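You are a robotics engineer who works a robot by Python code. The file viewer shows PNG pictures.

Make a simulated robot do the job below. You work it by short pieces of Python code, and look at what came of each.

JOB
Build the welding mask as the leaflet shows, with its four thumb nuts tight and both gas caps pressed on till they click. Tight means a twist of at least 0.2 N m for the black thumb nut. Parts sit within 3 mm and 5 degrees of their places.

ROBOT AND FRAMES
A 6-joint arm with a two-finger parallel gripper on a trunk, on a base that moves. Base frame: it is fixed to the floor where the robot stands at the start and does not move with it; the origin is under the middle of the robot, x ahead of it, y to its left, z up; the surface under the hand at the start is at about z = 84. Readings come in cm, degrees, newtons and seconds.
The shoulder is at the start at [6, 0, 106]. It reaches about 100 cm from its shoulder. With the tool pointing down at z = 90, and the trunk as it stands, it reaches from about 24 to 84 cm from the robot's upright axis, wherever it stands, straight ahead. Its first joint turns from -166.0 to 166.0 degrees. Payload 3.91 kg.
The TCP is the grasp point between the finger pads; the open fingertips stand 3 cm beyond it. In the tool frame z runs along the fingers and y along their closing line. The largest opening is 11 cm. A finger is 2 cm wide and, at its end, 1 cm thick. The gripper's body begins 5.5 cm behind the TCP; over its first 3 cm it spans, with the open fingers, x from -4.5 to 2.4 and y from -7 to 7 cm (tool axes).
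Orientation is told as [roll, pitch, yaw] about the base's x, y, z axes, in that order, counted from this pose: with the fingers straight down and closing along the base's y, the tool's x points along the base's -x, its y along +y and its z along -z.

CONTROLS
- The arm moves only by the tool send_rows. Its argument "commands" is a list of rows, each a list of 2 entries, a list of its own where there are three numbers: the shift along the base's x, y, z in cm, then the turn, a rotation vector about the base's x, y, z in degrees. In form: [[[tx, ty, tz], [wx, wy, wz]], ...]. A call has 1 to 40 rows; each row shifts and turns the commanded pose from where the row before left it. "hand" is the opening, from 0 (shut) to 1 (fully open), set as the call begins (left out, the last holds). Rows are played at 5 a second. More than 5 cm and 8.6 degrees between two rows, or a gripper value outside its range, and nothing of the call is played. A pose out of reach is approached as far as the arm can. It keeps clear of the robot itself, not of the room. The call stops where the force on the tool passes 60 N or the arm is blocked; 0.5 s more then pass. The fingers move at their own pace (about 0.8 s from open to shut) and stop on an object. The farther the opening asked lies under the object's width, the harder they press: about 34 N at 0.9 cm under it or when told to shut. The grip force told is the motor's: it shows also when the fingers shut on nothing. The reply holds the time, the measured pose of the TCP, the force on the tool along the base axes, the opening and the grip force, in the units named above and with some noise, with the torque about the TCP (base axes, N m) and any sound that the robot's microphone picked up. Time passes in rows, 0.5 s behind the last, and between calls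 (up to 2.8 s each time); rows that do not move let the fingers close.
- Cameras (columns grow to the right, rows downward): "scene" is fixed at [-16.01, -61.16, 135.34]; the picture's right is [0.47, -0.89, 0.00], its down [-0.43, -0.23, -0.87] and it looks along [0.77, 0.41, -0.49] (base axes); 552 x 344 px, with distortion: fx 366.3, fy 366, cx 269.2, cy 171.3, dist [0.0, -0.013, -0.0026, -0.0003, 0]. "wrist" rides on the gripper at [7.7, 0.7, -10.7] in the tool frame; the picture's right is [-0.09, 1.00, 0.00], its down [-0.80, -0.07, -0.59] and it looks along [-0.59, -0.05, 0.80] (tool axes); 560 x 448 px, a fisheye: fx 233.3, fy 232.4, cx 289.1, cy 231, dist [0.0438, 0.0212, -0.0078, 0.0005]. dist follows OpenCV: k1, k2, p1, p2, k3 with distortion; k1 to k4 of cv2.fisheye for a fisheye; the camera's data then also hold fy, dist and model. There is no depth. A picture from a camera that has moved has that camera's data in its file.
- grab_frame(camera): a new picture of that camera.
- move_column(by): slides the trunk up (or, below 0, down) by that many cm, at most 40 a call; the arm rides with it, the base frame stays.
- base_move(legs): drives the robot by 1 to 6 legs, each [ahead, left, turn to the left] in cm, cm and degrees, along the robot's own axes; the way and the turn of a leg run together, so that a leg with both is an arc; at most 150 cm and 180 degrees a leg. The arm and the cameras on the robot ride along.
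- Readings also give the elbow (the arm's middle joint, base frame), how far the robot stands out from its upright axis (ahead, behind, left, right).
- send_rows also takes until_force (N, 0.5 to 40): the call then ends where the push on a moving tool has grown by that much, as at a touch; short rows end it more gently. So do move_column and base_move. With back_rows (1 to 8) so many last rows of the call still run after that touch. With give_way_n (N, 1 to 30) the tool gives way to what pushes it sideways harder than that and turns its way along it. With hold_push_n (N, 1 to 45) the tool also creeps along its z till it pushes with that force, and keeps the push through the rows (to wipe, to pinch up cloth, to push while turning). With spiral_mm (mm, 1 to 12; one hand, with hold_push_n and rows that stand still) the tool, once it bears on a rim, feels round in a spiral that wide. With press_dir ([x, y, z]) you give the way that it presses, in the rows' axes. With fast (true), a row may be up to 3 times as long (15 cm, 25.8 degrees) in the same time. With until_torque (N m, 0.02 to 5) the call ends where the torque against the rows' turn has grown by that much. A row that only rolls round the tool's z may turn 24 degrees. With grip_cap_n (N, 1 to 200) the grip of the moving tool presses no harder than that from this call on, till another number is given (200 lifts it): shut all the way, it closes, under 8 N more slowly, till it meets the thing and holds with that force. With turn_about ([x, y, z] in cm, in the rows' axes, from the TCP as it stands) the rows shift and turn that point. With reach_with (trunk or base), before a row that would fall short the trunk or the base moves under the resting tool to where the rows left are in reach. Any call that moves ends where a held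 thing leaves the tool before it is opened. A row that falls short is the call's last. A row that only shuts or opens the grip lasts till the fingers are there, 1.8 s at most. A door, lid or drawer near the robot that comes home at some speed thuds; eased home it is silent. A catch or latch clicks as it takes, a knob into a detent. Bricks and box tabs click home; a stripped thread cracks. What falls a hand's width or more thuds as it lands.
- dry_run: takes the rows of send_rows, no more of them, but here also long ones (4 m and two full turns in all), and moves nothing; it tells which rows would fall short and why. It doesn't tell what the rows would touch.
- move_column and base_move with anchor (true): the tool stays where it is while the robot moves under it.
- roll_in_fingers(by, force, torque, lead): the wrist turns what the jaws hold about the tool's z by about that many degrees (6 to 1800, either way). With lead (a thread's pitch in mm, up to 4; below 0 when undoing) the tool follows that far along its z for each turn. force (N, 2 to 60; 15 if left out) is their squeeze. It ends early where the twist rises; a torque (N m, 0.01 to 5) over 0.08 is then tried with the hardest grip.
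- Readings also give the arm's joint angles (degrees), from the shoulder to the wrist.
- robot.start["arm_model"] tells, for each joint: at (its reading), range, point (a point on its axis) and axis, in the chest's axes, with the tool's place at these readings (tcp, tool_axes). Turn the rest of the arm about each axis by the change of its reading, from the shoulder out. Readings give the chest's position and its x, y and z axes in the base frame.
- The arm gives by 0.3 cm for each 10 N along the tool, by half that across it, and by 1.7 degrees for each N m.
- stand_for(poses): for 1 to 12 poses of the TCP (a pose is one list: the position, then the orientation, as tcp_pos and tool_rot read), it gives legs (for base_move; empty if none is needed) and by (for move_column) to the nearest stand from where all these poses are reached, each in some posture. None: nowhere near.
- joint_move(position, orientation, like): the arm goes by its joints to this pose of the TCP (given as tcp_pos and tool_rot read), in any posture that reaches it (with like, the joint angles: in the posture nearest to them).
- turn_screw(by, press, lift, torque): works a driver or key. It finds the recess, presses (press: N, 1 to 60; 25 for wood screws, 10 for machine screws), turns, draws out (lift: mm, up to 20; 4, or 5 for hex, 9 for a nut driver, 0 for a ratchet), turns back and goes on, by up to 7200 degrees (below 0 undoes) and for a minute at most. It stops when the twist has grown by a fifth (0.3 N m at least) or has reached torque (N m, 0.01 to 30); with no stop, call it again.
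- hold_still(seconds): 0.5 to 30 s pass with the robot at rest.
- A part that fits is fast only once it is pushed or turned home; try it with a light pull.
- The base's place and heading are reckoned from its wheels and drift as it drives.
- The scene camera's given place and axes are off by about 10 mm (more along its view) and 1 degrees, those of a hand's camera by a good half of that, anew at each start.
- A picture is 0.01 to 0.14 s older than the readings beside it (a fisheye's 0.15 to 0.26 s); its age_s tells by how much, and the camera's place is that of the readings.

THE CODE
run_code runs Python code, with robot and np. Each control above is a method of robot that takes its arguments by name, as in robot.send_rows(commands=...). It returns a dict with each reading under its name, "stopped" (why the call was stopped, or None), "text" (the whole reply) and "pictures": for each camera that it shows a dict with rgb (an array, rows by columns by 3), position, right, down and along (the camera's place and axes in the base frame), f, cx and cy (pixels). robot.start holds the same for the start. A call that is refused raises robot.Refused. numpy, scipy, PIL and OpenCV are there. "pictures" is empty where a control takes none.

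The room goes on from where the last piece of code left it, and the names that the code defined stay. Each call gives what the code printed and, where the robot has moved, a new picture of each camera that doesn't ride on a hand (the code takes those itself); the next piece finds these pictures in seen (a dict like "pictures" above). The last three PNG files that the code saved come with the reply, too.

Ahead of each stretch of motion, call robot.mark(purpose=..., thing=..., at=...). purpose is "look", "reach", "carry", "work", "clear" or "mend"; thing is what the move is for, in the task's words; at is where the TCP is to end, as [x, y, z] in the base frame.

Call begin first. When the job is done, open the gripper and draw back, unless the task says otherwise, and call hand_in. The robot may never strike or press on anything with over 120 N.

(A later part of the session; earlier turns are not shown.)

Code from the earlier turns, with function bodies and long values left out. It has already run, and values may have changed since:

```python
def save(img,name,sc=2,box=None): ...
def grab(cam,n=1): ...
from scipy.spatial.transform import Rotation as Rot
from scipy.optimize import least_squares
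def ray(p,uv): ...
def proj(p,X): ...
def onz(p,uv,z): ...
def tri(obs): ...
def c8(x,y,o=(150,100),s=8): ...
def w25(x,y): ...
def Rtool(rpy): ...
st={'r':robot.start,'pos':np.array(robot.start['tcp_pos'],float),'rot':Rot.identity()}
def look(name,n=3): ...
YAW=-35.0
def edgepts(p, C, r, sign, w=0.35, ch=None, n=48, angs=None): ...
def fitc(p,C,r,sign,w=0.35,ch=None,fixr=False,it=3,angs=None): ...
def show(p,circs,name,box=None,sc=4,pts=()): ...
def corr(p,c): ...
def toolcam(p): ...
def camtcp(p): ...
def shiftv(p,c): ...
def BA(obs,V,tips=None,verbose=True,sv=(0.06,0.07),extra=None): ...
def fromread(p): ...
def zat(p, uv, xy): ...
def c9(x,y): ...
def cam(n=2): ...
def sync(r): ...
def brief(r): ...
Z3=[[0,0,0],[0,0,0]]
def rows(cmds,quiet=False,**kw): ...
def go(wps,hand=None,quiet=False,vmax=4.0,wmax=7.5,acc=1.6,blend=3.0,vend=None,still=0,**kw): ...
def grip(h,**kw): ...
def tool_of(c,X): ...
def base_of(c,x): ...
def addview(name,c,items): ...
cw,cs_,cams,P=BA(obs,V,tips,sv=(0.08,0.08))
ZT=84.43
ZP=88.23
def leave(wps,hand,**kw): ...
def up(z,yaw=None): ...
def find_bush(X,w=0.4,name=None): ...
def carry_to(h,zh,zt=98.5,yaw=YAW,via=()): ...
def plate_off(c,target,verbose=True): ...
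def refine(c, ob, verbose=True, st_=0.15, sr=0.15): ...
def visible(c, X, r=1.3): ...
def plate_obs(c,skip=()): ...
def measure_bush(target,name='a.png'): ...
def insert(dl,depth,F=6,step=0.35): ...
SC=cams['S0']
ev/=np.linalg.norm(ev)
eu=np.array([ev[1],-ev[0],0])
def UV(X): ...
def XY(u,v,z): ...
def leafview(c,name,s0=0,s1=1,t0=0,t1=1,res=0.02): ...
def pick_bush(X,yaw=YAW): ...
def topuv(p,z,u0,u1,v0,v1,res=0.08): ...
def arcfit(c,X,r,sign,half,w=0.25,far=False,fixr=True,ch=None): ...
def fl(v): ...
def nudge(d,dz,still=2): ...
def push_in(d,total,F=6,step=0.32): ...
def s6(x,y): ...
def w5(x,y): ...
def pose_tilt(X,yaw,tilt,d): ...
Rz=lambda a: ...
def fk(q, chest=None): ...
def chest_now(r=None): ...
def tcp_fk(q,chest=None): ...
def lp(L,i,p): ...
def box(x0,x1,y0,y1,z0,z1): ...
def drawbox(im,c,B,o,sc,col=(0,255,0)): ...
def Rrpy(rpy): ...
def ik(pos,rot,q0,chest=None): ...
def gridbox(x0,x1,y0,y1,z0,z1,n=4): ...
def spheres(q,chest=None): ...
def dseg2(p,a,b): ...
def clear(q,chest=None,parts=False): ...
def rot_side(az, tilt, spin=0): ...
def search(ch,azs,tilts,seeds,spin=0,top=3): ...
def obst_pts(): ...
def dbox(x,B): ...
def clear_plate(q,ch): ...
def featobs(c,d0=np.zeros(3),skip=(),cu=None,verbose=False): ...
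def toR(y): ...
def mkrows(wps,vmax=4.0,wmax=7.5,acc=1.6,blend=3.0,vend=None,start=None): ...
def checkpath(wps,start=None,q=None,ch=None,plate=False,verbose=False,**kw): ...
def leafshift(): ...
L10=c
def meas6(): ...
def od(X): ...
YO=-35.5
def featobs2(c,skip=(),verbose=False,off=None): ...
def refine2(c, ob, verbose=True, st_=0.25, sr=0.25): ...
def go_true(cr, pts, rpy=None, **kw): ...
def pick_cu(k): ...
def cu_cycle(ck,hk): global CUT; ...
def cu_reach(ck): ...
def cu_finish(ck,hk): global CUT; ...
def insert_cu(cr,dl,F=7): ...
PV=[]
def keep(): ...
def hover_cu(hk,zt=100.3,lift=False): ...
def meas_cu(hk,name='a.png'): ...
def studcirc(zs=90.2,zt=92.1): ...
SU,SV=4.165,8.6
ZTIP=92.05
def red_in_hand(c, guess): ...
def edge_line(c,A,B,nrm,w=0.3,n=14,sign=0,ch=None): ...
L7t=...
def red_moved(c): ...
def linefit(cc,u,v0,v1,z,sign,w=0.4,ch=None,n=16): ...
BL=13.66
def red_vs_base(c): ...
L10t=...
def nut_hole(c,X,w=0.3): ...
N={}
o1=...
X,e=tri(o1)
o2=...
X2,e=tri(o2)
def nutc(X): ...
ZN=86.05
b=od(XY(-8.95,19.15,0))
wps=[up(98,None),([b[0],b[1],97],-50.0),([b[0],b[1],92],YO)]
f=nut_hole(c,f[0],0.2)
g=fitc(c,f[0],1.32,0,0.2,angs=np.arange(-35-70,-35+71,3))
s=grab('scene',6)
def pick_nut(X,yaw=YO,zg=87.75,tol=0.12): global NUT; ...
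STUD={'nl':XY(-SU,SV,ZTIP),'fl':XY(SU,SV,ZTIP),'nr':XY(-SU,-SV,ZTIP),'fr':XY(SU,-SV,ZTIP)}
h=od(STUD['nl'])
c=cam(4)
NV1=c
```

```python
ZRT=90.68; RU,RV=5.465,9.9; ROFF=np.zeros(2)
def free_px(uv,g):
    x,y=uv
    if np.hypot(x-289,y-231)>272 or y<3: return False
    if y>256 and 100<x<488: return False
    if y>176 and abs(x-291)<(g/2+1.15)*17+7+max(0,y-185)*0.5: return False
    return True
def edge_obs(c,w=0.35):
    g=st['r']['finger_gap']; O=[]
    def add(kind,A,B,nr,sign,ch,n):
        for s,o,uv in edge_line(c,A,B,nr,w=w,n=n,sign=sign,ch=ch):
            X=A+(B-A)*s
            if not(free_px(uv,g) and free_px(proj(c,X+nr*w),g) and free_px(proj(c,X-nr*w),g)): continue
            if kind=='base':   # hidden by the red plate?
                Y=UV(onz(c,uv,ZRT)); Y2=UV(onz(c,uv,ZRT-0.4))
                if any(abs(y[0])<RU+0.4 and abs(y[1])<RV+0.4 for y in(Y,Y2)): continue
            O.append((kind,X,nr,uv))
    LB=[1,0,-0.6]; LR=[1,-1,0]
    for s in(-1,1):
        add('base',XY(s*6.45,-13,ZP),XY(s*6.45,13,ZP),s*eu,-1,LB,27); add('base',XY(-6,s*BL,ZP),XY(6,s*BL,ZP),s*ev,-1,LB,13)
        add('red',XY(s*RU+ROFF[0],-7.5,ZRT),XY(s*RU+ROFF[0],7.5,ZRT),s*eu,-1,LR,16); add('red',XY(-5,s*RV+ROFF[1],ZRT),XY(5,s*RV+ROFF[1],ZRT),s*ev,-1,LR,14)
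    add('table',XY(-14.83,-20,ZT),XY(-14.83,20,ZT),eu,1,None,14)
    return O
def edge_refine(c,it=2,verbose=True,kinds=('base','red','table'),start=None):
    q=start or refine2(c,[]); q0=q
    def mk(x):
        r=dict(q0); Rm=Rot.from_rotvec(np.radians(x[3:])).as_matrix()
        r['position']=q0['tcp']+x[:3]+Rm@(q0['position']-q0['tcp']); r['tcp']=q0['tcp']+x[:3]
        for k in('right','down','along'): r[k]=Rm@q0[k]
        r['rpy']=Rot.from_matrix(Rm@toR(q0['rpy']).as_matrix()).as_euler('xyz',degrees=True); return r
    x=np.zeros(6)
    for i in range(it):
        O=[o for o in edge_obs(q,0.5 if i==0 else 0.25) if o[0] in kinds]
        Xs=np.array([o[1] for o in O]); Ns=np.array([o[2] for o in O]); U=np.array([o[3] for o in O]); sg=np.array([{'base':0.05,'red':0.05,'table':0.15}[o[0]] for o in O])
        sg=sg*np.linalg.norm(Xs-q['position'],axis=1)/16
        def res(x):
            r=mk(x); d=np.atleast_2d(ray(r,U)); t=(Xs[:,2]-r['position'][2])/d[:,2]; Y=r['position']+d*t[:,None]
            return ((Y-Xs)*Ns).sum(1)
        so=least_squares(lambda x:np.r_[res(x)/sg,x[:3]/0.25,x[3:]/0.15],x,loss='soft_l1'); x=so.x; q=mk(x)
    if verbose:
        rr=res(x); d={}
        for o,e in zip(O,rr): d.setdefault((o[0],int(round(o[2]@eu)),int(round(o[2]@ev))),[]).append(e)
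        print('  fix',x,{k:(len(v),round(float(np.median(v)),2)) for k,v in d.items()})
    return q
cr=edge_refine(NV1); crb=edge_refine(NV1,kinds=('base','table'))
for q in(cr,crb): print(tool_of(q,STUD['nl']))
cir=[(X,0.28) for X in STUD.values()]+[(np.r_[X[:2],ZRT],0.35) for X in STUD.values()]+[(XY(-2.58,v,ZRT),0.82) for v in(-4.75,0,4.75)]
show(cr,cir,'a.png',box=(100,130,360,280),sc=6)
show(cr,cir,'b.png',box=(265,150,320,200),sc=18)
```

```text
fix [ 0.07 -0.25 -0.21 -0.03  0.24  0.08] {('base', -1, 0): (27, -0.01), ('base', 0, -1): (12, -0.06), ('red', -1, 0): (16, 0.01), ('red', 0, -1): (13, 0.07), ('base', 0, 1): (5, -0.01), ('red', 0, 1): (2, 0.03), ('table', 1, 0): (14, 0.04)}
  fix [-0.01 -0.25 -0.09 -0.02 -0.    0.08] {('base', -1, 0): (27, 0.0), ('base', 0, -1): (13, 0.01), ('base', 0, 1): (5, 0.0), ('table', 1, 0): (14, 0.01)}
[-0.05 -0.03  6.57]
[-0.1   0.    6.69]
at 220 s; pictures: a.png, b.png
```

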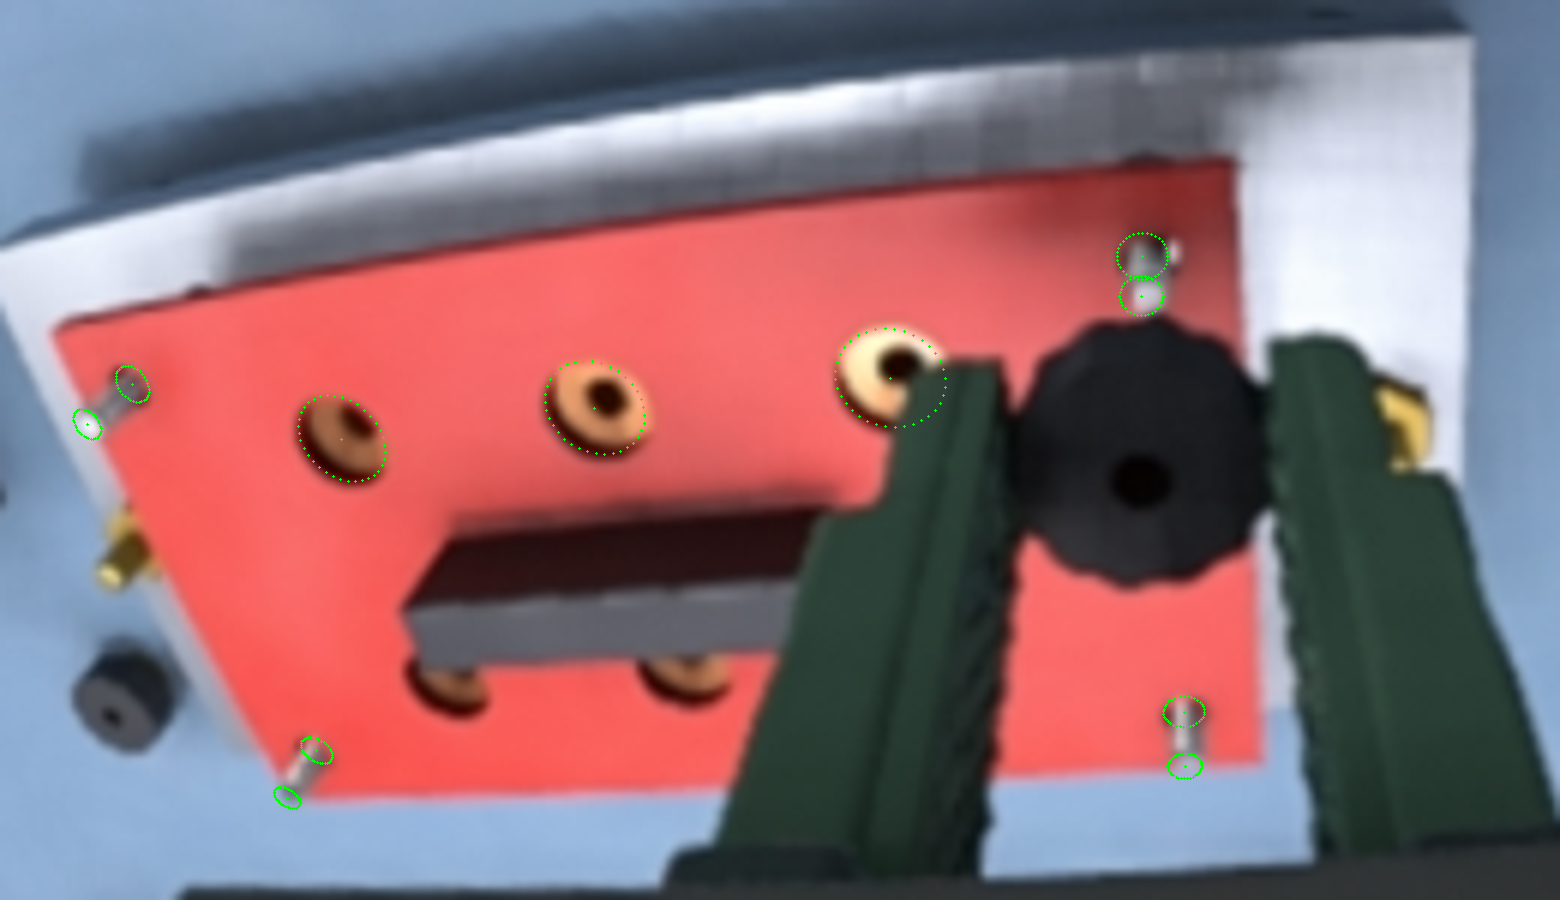

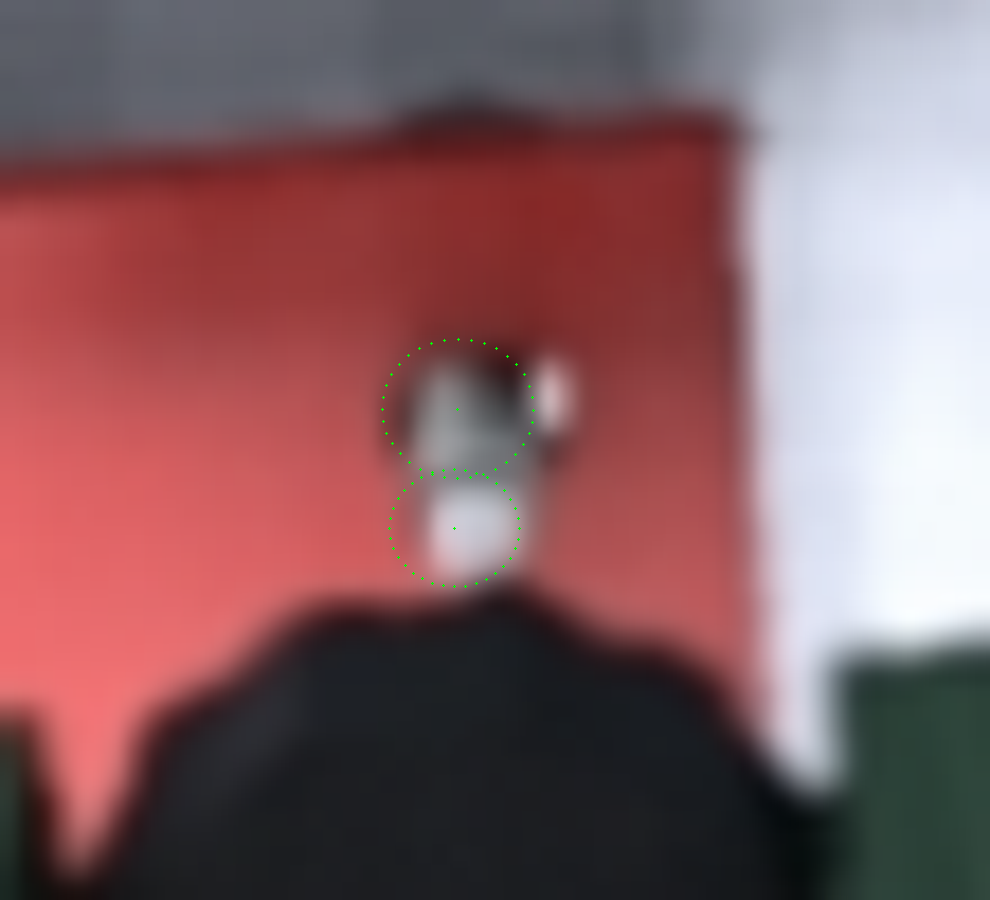

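```python
tipX=onz(crb,(265+478/18-0.5,150+535/18-0.5),ZTIP); print(UV(tipX))
for k,uv in(('nr',(100+90/6-0.5,130+424/6-0.5)),('fl',(100+1188/6-0.5,130+766/6-0.5))): print(k,UV(onz(crb,uv,ZTIP)))
STUD['nl']=(tipX+STUD['nl'])/2+0.02*ev
HN=1.62
def nut_delta(k,verbose=True):
    c=cam(3); cr=edge_refine(c,kinds=('base','table'),verbose=verbose)
    f=nut_hole(cr,base_of(cr,NUT),0.15); t=tool_of(cr,f[0])
    dl=STUD[k]-base_of(cr,t+[0,0,HN]); print('  nut',t,'dl',dl,'rpy',cr['rpy']); return cr,dl
cr,dl=nut_delta('nl')
go_true(cr,[cr['tcp']+dl*[1,1,0.5],cr['tcp']+dl+[0,0,0.45]],[0,0,YAW],vmax=1.3,vend=0.5,still=2)
cr,dl=nut_delta('nl')
r=push_in(dl,-dl[2]+1.2,F=3.5,step=0.2)
cr,dl=nut_delta('nl'); save(cr['rgb'],'a.png',7,(220,130,365,250))
s=grab('scene',6); save(s['rgb'],'c.png',18,(175,135,235,185))
```

```text
[-4.12  8.66 92.05]
nr [-4.18 -8.65 92.05]
fl [ 4.25  8.61 92.05]
  fix [-0.01 -0.25 -0.09 -0.02 -0.    0.09] {('base', -1, 0): (27, 0.0), ('base', 0, -1): (13, 0.01), ('base', 0, 1): (5, -0.0), ('table', 1, 0): (14, 0.01)}
  nut [0.02 0.   1.79] dl [ 0.14 -0.05 -3.28] rpy [ -0.19  -0.09 -35.01]
t 220.9 tcp [53.68 -5.67 95.85] [  0.1   0.4 -35.6] F [-0.1, 0.2, -0.7] M [0.0, 0.0, -0.04] gap 2.61 grip 31.5 stopped None
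   ['mean force: [0.1, -0.49, -0.48]']
  fix [ 0.   -0.19 -0.02 -0.03 -0.02  0.07] {('base', -1, 0): (27, 0.0), ('base', 0, -1): (10, -0.01), ('base', 0, 1): (5, 0.0), ('table', 1, 0): (14, 0.01)}
  nut [0.02 0.   1.79] dl [ 0.07  0.08 -0.47] rpy [  0.09   0.4  -35.02]
t 222.8 tcp [53.59 -5.54 94.78] [  0.1   0.5 -35.5] F [-1.2, -0.5, -0.6] M [-0.06, -0.03, -0.02] gap 2.61 grip 31.7 stopped stopped in row 7: the force on the tool changed by as much as was asked; the commanded pose now lies on the row's line, as far along as the tool got
   ["stopped in row 7: the force on the tool changed by as much as was asked; the commanded pose now lies on the row's line, as far along as the tool got"]
down by 1.07
  fix [ 0.15 -0.27 -0.02 -0.01  0.    0.05] {('base', -1, 0): (27, 0.0), ('base', 0, -1): (3, 0.0), ('base', 0, 1): (5, 0.0), ('table', 1, 0): (13, 0.01)}
  nut [0.02 0.   1.79] dl [0.02 0.02 0.6 ] rpy [  0.09   0.47 -34.97]
at 223 s; pictures: scene, a.png, c.png
```

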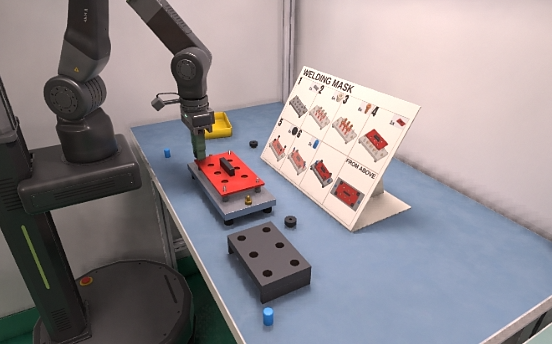

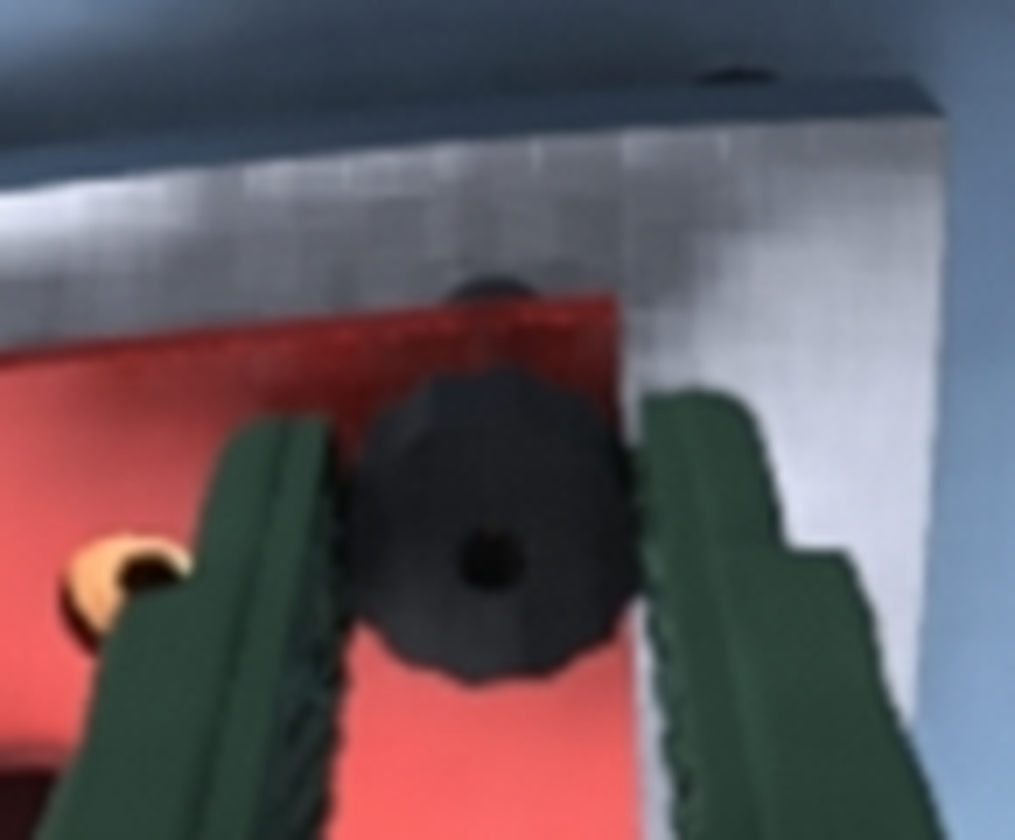

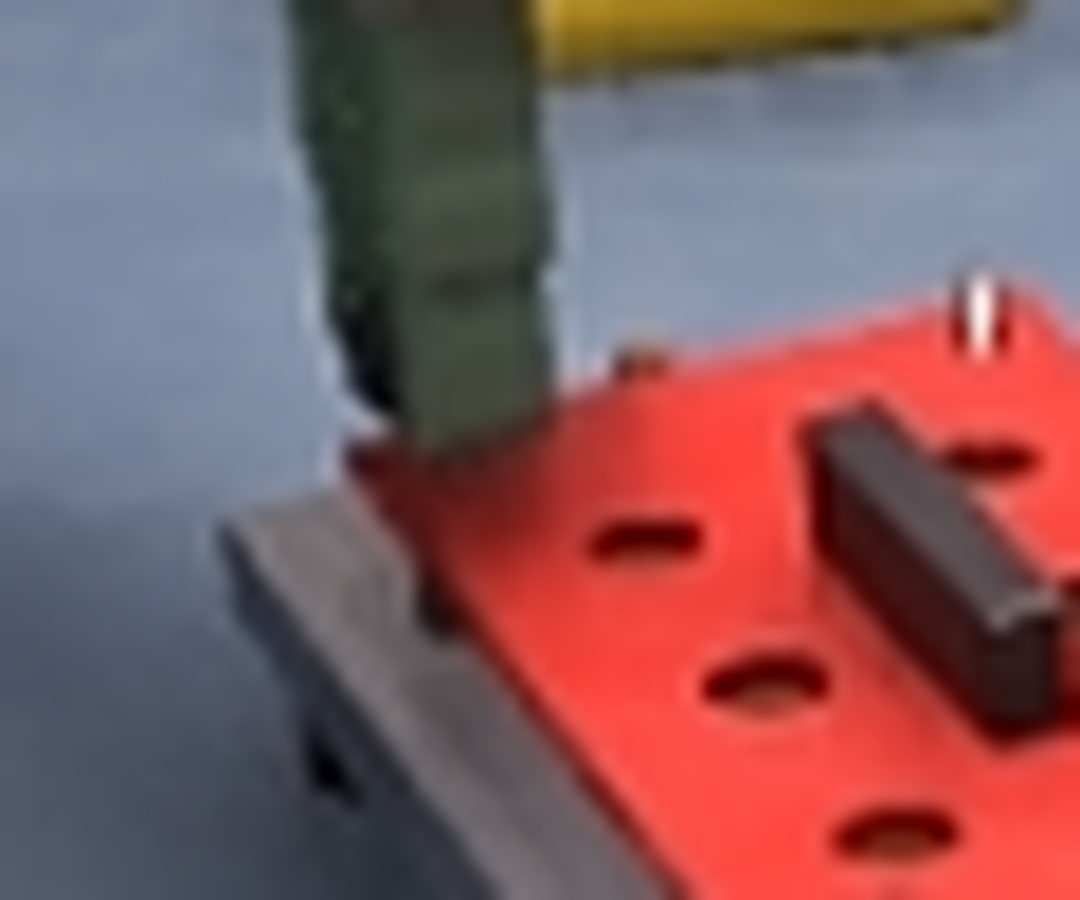

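```python
print([l for l in st['r']['text'].split('\n') if 'allow' in l or 'joint angles' in l])
robot.mark(purpose='work',thing='black thumb nut',at=fl(st['pos']-[0,0,0.7]))
def turn_rows(deg,step=22.0):
    z=Rtool(st['r']['tool_rot'])[:,2]; n=int(np.ceil(abs(deg)/step)); return [[[0,0,0],fl(z*deg/n)]]*n
def nut_state(verbose=True):
    c=cam(3); cr=edge_refine(c,kinds=('base','table'),verbose=verbose); f=nut_hole(cr,base_of(cr,NUT),0.3)
    print('  tcp',UV(cr['tcp']),'nut in tool',None if f is None else tool_of(cr,f[0]),'rpy',cr['rpy']); return cr
z0=st['r']['tcp_pos'][2]
r=rows([Z3]*2+turn_rows(198)+[Z3]*2,hold_push_n=4,until_torque=0.15)
print(r['tcp_pos'][2]-z0,r['joint angles']); cr=nut_state(); save(cr['rgb'],'a.png',2)
s=grab('scene',6); save(s['rgb'],'c.png',18,(175,135,235,185))
```

```text
['joint angles: [34.6, 28.0, 0.0, 112.6, -0.3, 39.8, -33.8]', "joints allow a turn about the tool's z of: [200.0, -130.0]"]
t 225.8 tcp [53.75 -5.68 94.69] [  0.1  -0.6 126.6] F [-1.3, -4.3, 4.6] M [0.05, -0.22, 0.04] gap 2.61 grip 31.5 stopped None
   ['mean force: [-1.83, -4.21, 3.12]']
-0.21999999999999886 [34.5, 28.4, 0.0, 112.5, -0.5, 39.8, 164.4]
  fix [-0.04 -0.05  0.02  0.01  0.02 -0.  ] {('base', 0, -1): (3, 0.01), ('base', 1, 0): (11, -0.0), ('base', 0, 1): (11, -0.0), ('table', 1, 0): (8, 0.14)}
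  tcp [-4.16  8.66 94.81] nut in tool [0.02 0.02 1.79] rpy [  0.11  -0.65 127.07]
at 226 s; pictures: scene, a.png, c.png
```

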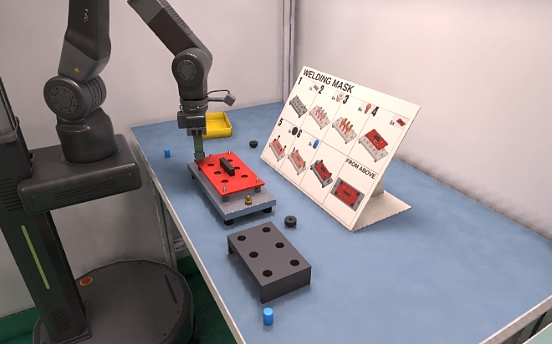

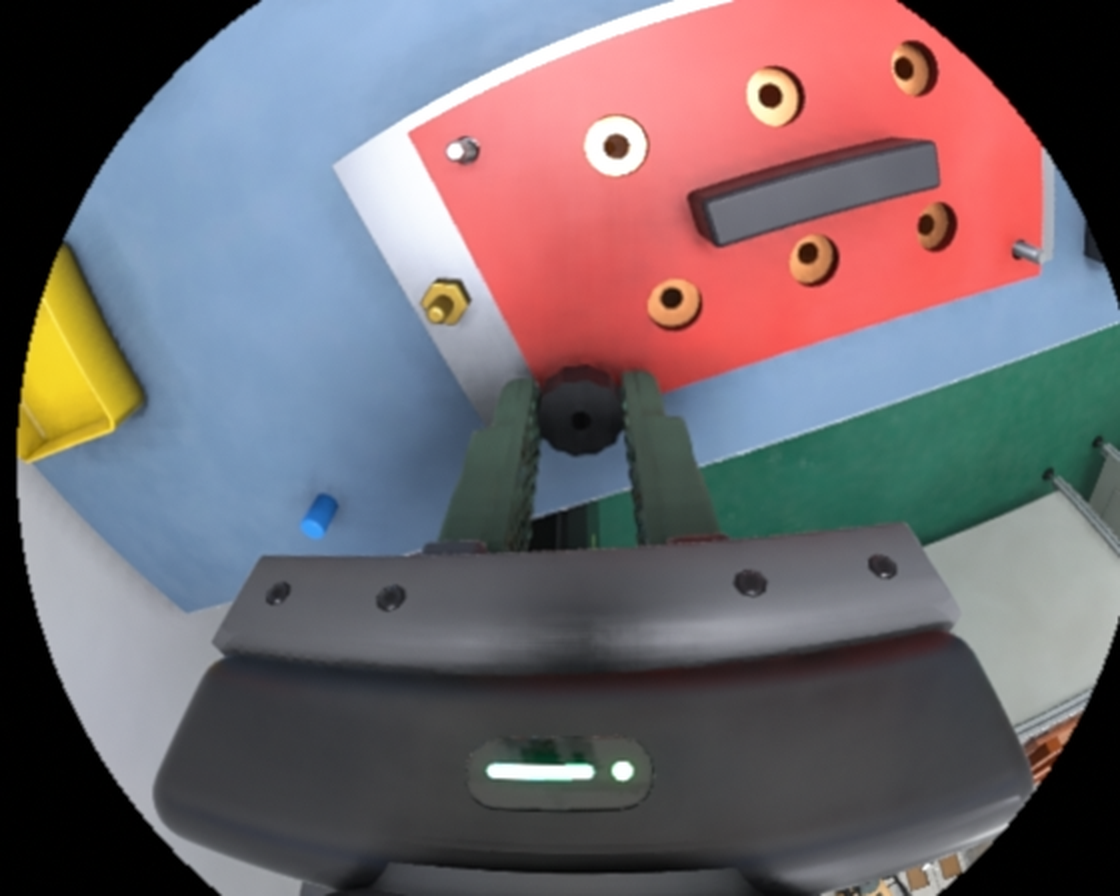

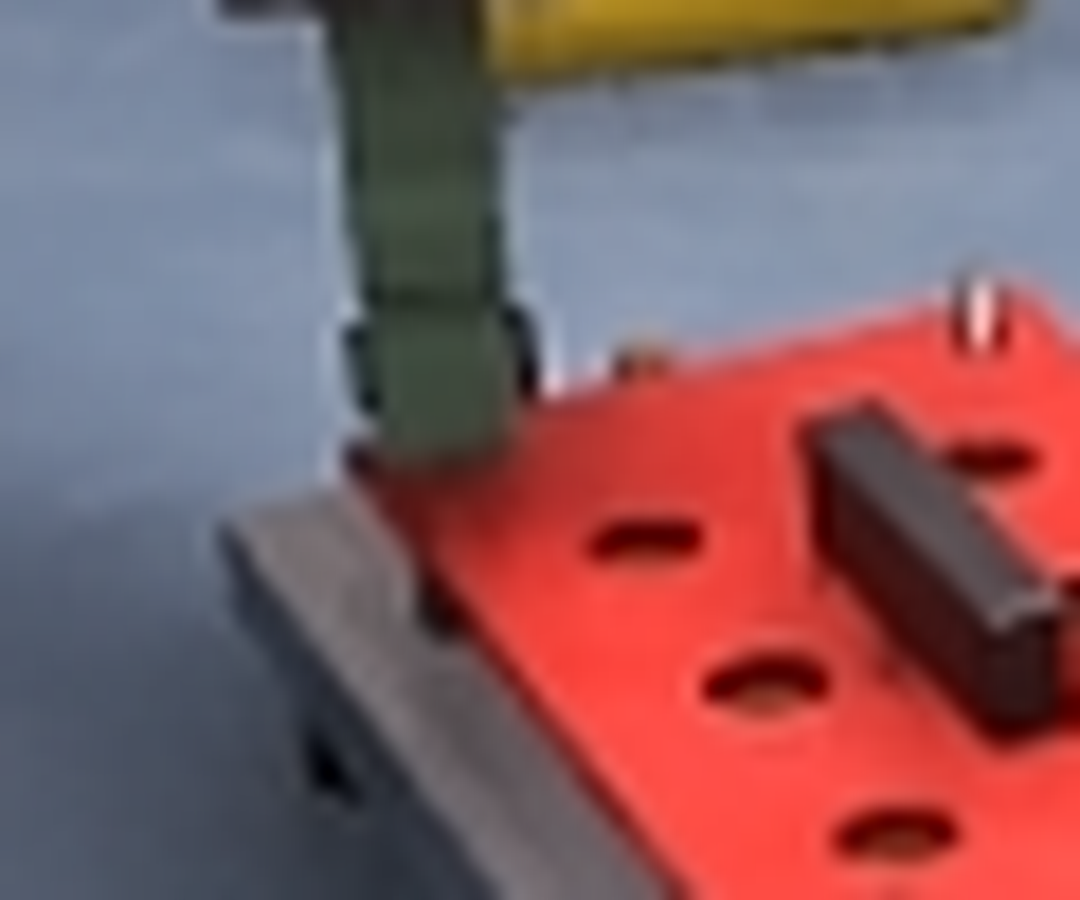

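```python
import inspect
robot.mark(purpose="work",thing="black thumb nut",at=fl([53.78,-5.65,94.0]))
r=robot.roll_in_fingers(by=1800,force=15,torque=0.28,lead=1.0); sync(r); brief(r); print(r['text'])
c=cam(3); save(c['rgb'],'w.png',2)
```

```text
t 293.1 tcp [53.82 -5.66 94.62] [ -0.2  -0.1 146.5] F [1.7, 0.0, 0.2] M [0.0, 0.0, 0.02] gap 4.12 grip 0.0 stopped None
   ['mean force: [0.13, -0.54, -0.26]', 'fingers rolled: 1060.0', 'strokes: 7']
time: 293.1
tcp_pos: [53.85, -5.69, 94.4]
tool_rot: [-0.1, -0.1, 146.6]
ft_force: [1.7, 0.0, 0.2]
mean force: [0.13, -0.54, -0.26]
moment: [0.0, 0.0, 0.02]
finger_gap: 4.12
grip_force: 0.0
joint angles: [34.7, 28.5, 0.0, 112.6, 0.0, 39.0, 143.7]
elbow: [53.5, 14.31, 146.09]
trunk travel left (down, up): [-47.5, 6.5]
robot x, y, heading: [43.12, 32.31, -35.2]
stands out: [41.3, 28.0, 28.0, 30.9]
chest position: [43.02, 32.57, 105.91]
chest axes: [[0.8192, -0.5736, -0.0005], [0.5736, 0.8192, 0.0008], [-0.0001, -0.0009, 1.0]]
fingers rolled: 1060.0
strokes: 7
at 293 s; pictures: scene, w.png
```

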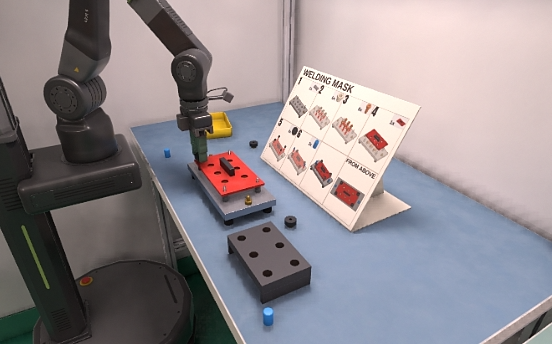

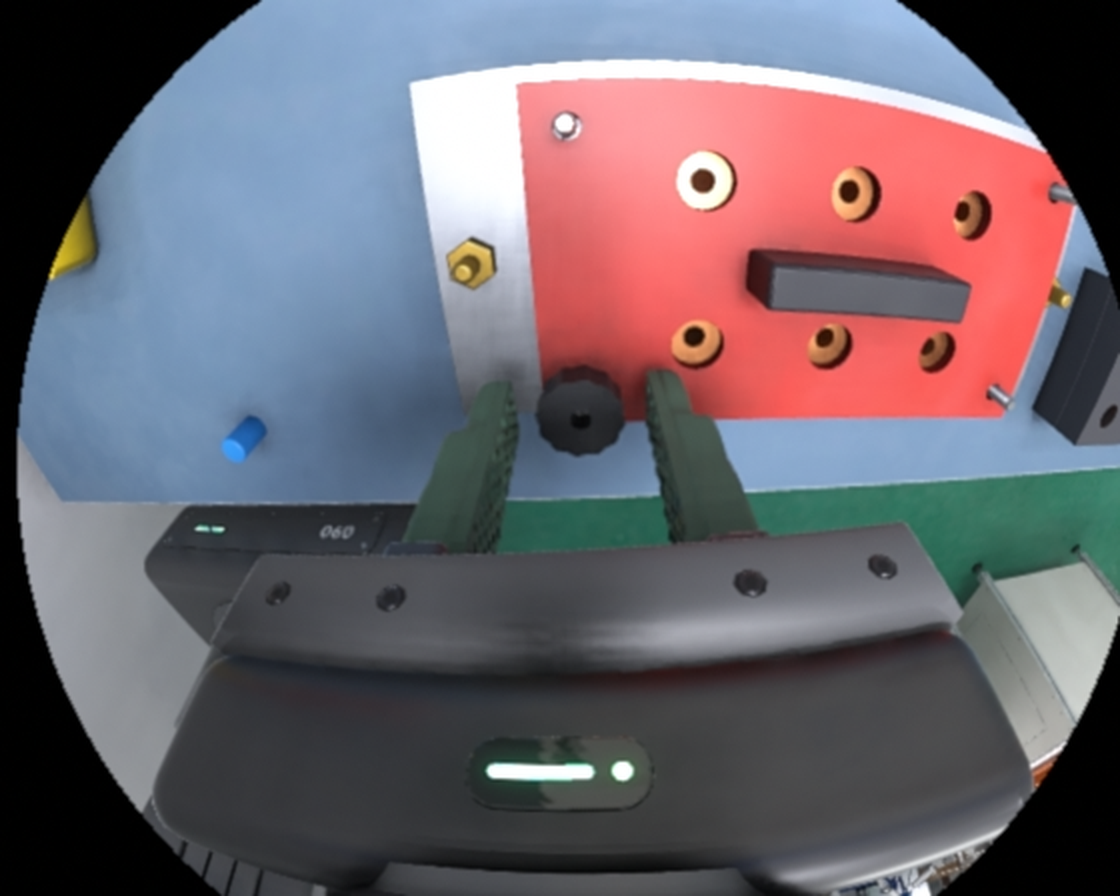

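```python
cr=nut_state()
print(NUT, STUD)
save(cr['rgb'],'w.png',6,box=(240,160,350,250))
```

```text
fix [-0.13 -0.14 -0.01 -0.02  0.02  0.05] {('base', 0, -1): (9, 0.0), ('base', 1, 0): (21, -0.0), ('base', 0, 1): (10, -0.0), ('table', 1, 0): (6, 0.11)}
  tcp [-4.13  8.59 94.71] nut in tool [0.01 0.01 1.79] rpy [ -0.15  -0.11 147.08]
[0.02 0.01 1.79] {'nl': array([54.22, -5.5 , 92.05]), 'fl': array([ 61.  , -10.31,  92.05]), 'nr': array([ 44.3 , -19.61,  92.05]), 'fr': array([ 51.12, -24.39,  92.05])}
at 293 s; pictures: w.png
```

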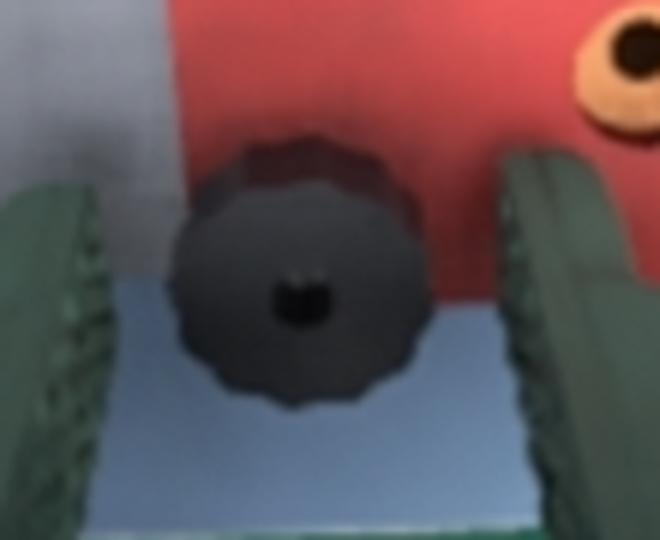

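```python
c=cam(6); cr=edge_refine(c,kinds=('base','table'))
print(UV(cr['tcp']),c['tcp'])
S=STUD['nl']
for z in [92.4,92.6,92.8,93.0,93.2]:
    X=np.array([S[0],S[1],z]); f=fitc(cr,X,0.28,1,0.3); g=arcfit(cr,X,1.31,0,70,0.25,far=True,fixr=False)
    print(z,UV(f[0]),f[1:3],'| rim',UV(g[0]),g[1:3])
im=cr['rgb'].astype(float); im=255*(np.clip(im/255,0,1)**0.5)
c2=dict(cr); c2['rgb']=im.astype(np.uint8)
save(c2['rgb'],'w.png',8,box=(250,165,335,240))
```

```text
  fix [-0.13 -0.14 -0.01 -0.02  0.02  0.05] {('base', 0, -1): (9, -0.0), ('base', 1, 0): (21, -0.0), ('base', 0, 1): (10, -0.0), ('table', 1, 0): (6, 0.11)}
[-4.13  8.59 94.71] [53.82 -5.66 94.62]
92.4 [-4.44  8.61 92.4 ] (np.float64(0.31196151579457093), np.float64(0.009797499827567169)) | rim [-4.42  8.61 92.4 ] (np.float64(1.373798142975435), np.float64(0.02546866318145291))
92.6 [-4.32  8.6  92.6 ] (np.float64(0.3070607087532088), np.float64(0.00948870430429724)) | rim [-4.3  8.6 92.6] (np.float64(1.349636789368031), np.float64(0.025650882163743338))
92.8 [-4.19  8.59 92.8 ] (np.float64(0.3019853363696494), np.float64(0.009456285596199099)) | rim [-4.17  8.6  92.8 ] (np.float64(1.3281047426223085), np.float64(0.02466736311749096))
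93.0 [-4.07  8.58 93.  ] (np.float64(0.2969070635186649), np.float64(0.00942235937001859)) | rim [-4.05  8.59 93.  ] (np.float64(1.3060353554371187), np.float64(0.02442565658162521))
93.2 [-3.95  8.58 93.2 ] (np.float64(0.291846484204999), np.float64(0.009345935841189423)) | rim [-3.93  8.58 93.2 ] (np.float64(1.2832588116903885), np.float64(0.024354271665567584))
at 293 s; pictures: w.png
```

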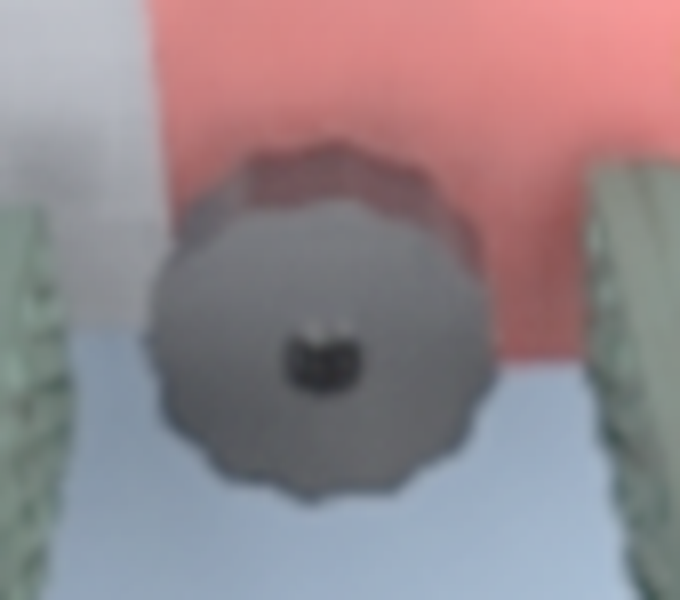

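```python
def nut_top(k,n=4,verbose=True):
    c=cam(n); cr=edge_refine(c,kinds=('base','table'),verbose=False); S=STUD[k]
    out=[]
    zs=[92.3,92.9]
    for z in zs:
        f=fitc(cr,[S[0],S[1],z],0.29,1,0.4)
        out.append(None if f is None else f[0])
    f0=out[0] if out[0] is not None else out[1]
    # ray through the hole's middle, nearest point to the stud's axis
    P=cr['position']; d=f0-P; t=np.dot((S-P)[:2],d[:2])/np.dot(d[:2],d[:2]); X=P+t*d
    f=fitc(cr,X,0.29,1,0.2); d=f[0]-P; t=np.dot((S-P)[:2],d[:2])/np.dot(d[:2],d[:2]); X=P+t*d
    if verbose: print('  tcp',UV(cr['tcp']),'yaw',cr['rpy'].round(1),'nut top',UV(X),'r',round(f[1],3),'in tool',tool_of(cr,X))
    return cr,X
nut_top('nl')
robot.mark(purpose="work",thing="black thumb nut",at=fl([53.82,-5.66,94.1]))
r=robot.roll_in_fingers(by=1800,force=15,torque=0.28,lead=1.0); sync(r); brief(r)
cr,X=nut_top('nl'); save(cr['rgb'],'w.png',6,box=(240,160,350,250))
```

```text
tcp [-4.13  8.59 94.71] yaw [ -0.1  -0.1 147.1] nut top [-4.15  8.58 92.76] r 0.349 in tool [-0.01  0.02  1.95]
t 327.1 tcp [53.69 -5.57 94.62] [ -0.1   0.2 175.8] F [-0.6, 0.6, -0.3] M [0.0, 0.03, 0.01] gap 4.12 grip 0.0 stopped the twist at the wrist rose to the torque asked for
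   ['mean force: [0.56, -0.38, -0.56]', 'fingers rolled: 330.0', 'strokes: 4', 'stopped: the twist at the wrist rose to the torque asked for']
  tcp [-4.34  8.58 94.7 ] yaw [ -0.1   0.2 176.3] nut top [-4.14  8.64 92.81] r 0.298 in tool [0.2  0.06 1.89]
at 327 s; pictures: scene, w.png
```

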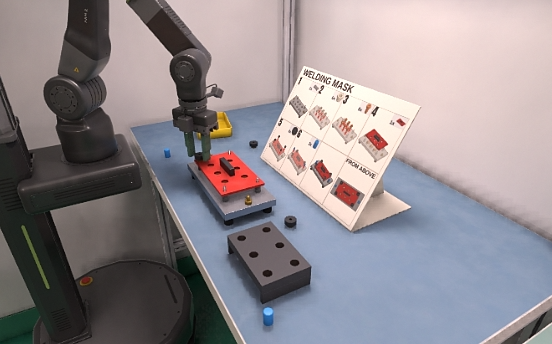

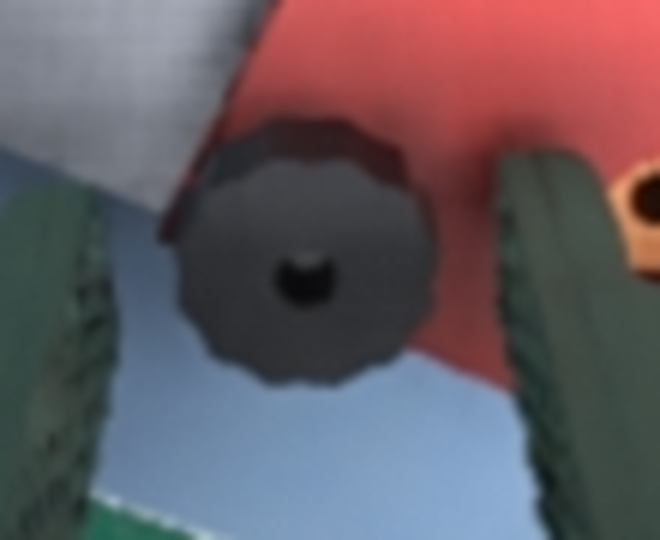

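```python
c=cam(6); cr=edge_refine(c,kinds=('base','table')); cA=cr
save(cr['rgb'],'w.png',2)
s=grab('scene',10); sc_=corr(s,cs_)
p=proj(sc_,STUD['nl']); print(p)
im=(255*(s['rgb']/255.)**0.6).astype(np.uint8)
save(im,'s.png',10,box=(180,135,275,205))
```

```text
fix [-0.17 -0.12 -0.02  0.01  0.02  0.03] {('base', -1, 0): (1, 0.02), ('base', 1, 0): (3, 0.0), ('base', 0, 1): (13, 0.0), ('table', 1, 0): (3, 0.1)}
[199.32 156.05]
at 327 s; pictures: w.png, s.png
```

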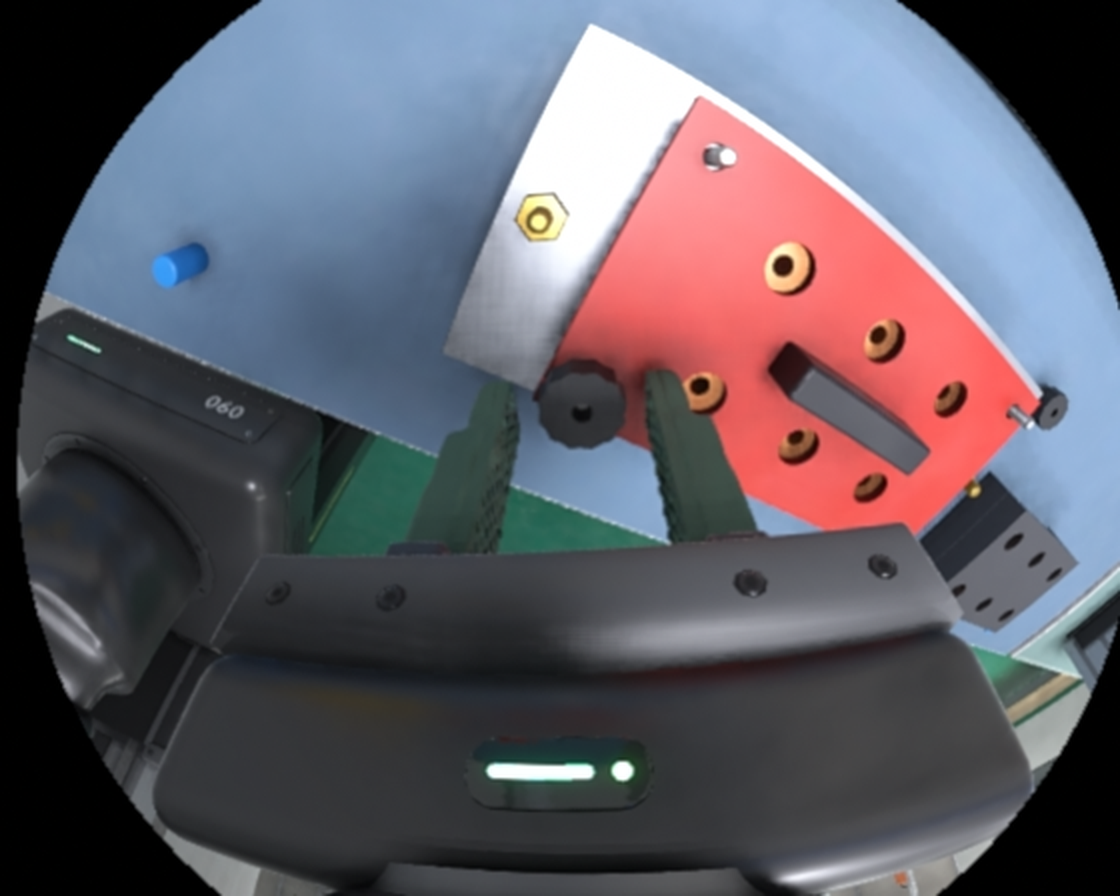

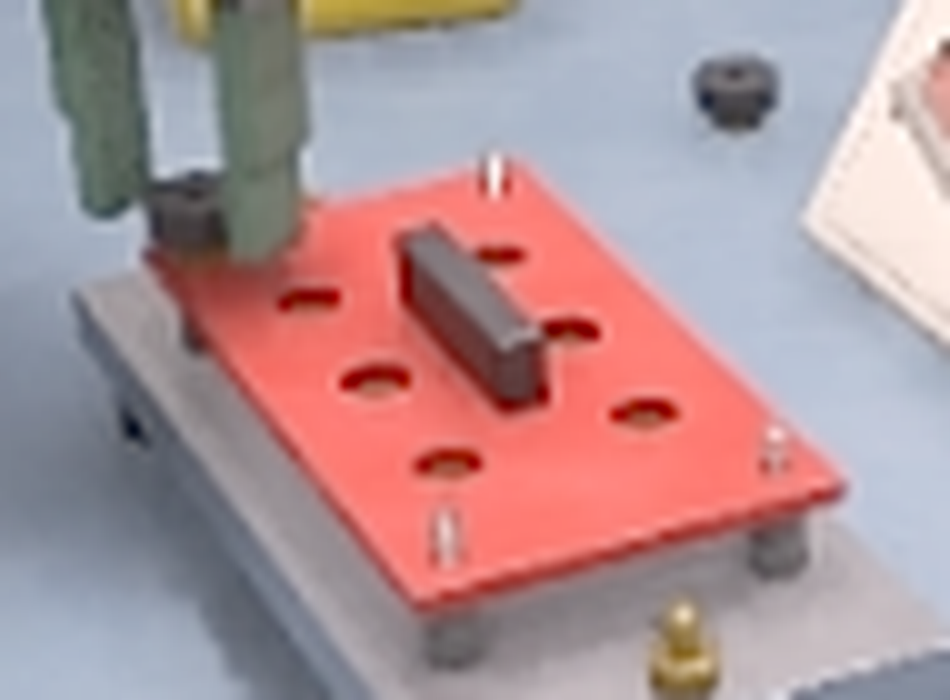

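```python
cr=cA
def over(cr,circs,name,box,sc,g=1.0):
    c2=dict(cr); c2['rgb']=(255*(cr['rgb']/255.)**g).astype(np.uint8); show(c2,circs,name,box,sc)
S=STUD['fr']
over(cr,[([S[0],S[1],90.75],0.42),([S[0],S[1],92.05],0.28)],'a.png',(490,185,540,225),18,0.8)
S=STUD['fl']
over(cr,[([S[0],S[1],90.75],0.42),([S[0],S[1],92.05],0.28)],'b.png',(335,55,385,95),18)
S=STUD['nl']
over(cr,[([S[0],S[1],92.8],1.31),([S[0],S[1],91.8],1.31),([S[0],S[1],90.75],0.8)],'c.png',(260,170,325,230),14,0.5)
```

```text
at 327 s; pictures: a.png, b.png, c.png
```

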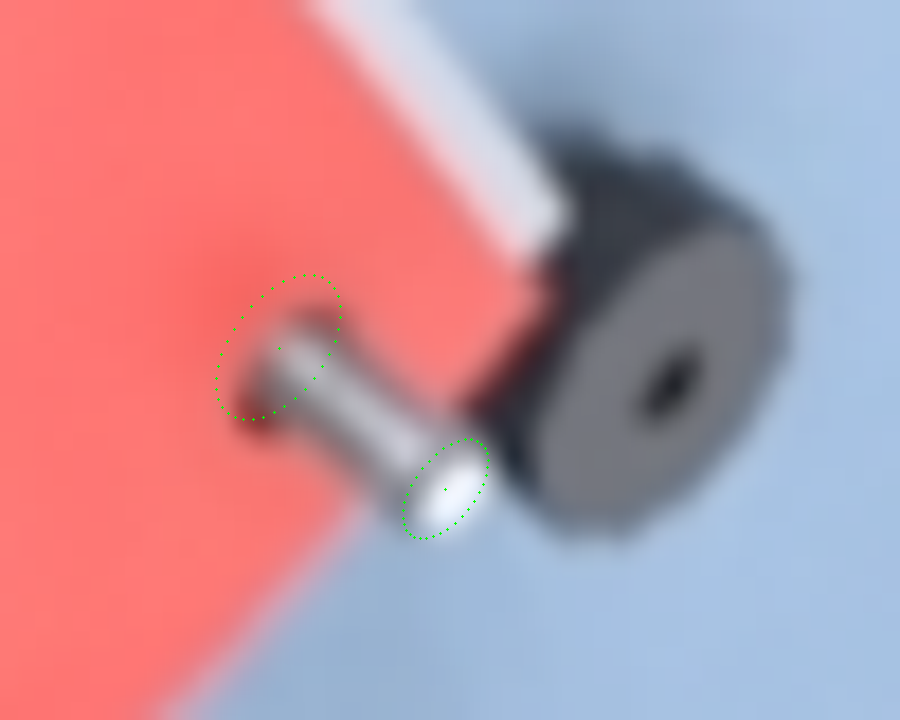

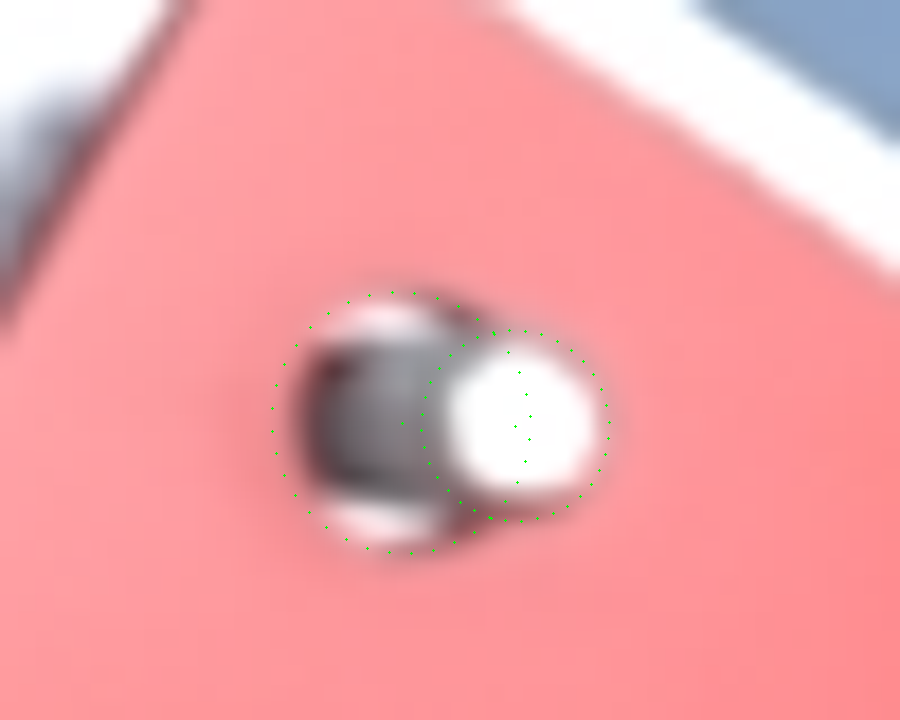

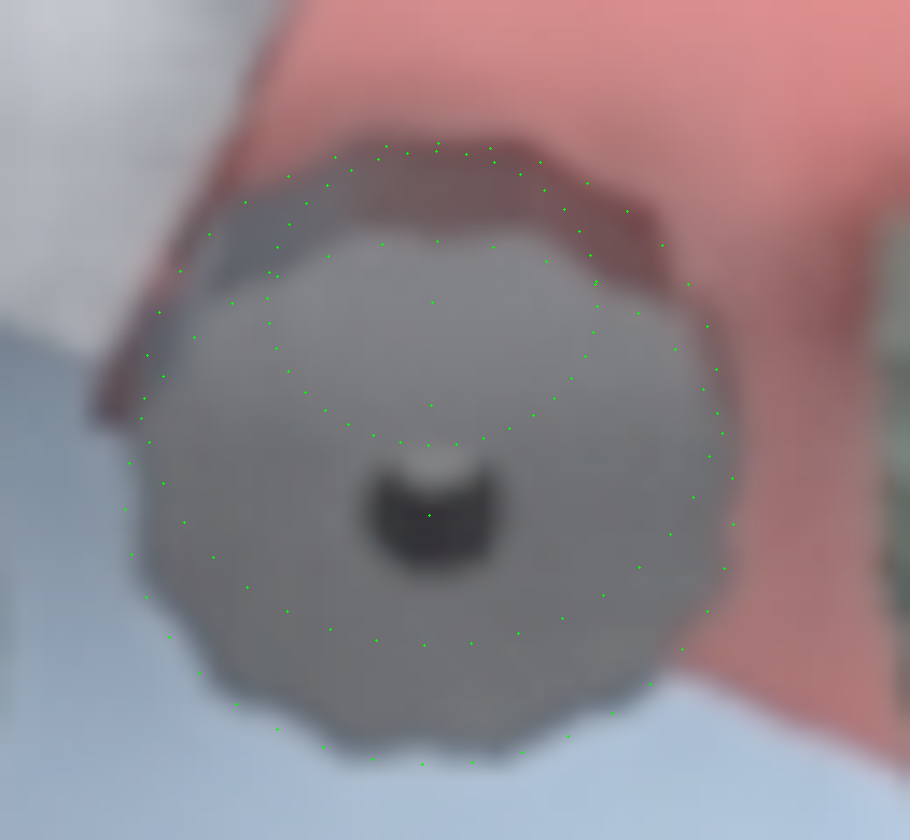

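```python
N1=od(XY(6.89,-19.65,ZN)); print(N1)
wps=[up(98.2,None),([N1[0],N1[1],98.2],YO),([N1[0],N1[1],92.0],YO)]
checkpath(wps,blend=3.0,verbose=False)
```

```text
[ 46.25 -35.2   85.95]
24 rows; end q [ 51.  58.   0.  58.  -0.  64. -50.] max dq 8.7 clearances: {}
every row is in reach
at 327 s; pictures: scene
```

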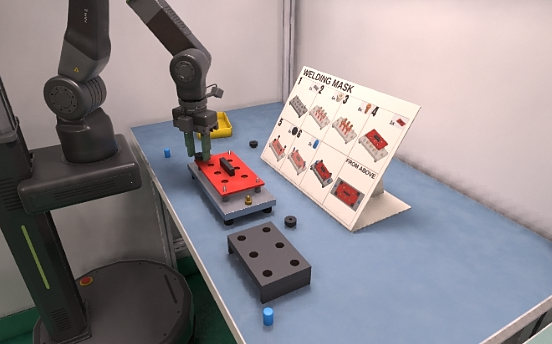

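```python
robot.mark(purpose="reach",thing="black thumb nut",at=fl([N1[0],N1[1],87.75]))
wps=[up(98.2,-170.0),([N1[0],N1[1],98.2],YO-12),([N1[0],N1[1],92.0],YO)]
r=go(wps,blend=3.0,still=2)
c=cam(3); f=nut_hole(c,[N1[0],N1[1],ZN-0.1],0.5); print(f[:3]); 
over(c,[(f[0],f[1]),(f[0],1.31)],'a.png',None,8,0.7); save(c['rgb'],'w.png',2)
```

```text
t 332.6 tcp [ 46.1  -35.22  92.01] [  0.2  -0.3 -35.5] F [-0.1, 1.0, 0.1] M [0.02, 0.01, 0.02] gap 4.12 grip 0.0 stopped None
   ['mean force: [0.11, 0.22, -0.25]']
(array([ 46.2 , -35.17,  85.95]), np.float64(0.29863387672061004), np.float64(0.005122829941684254))
at 333 s; pictures: scene, a.png, w.png
```

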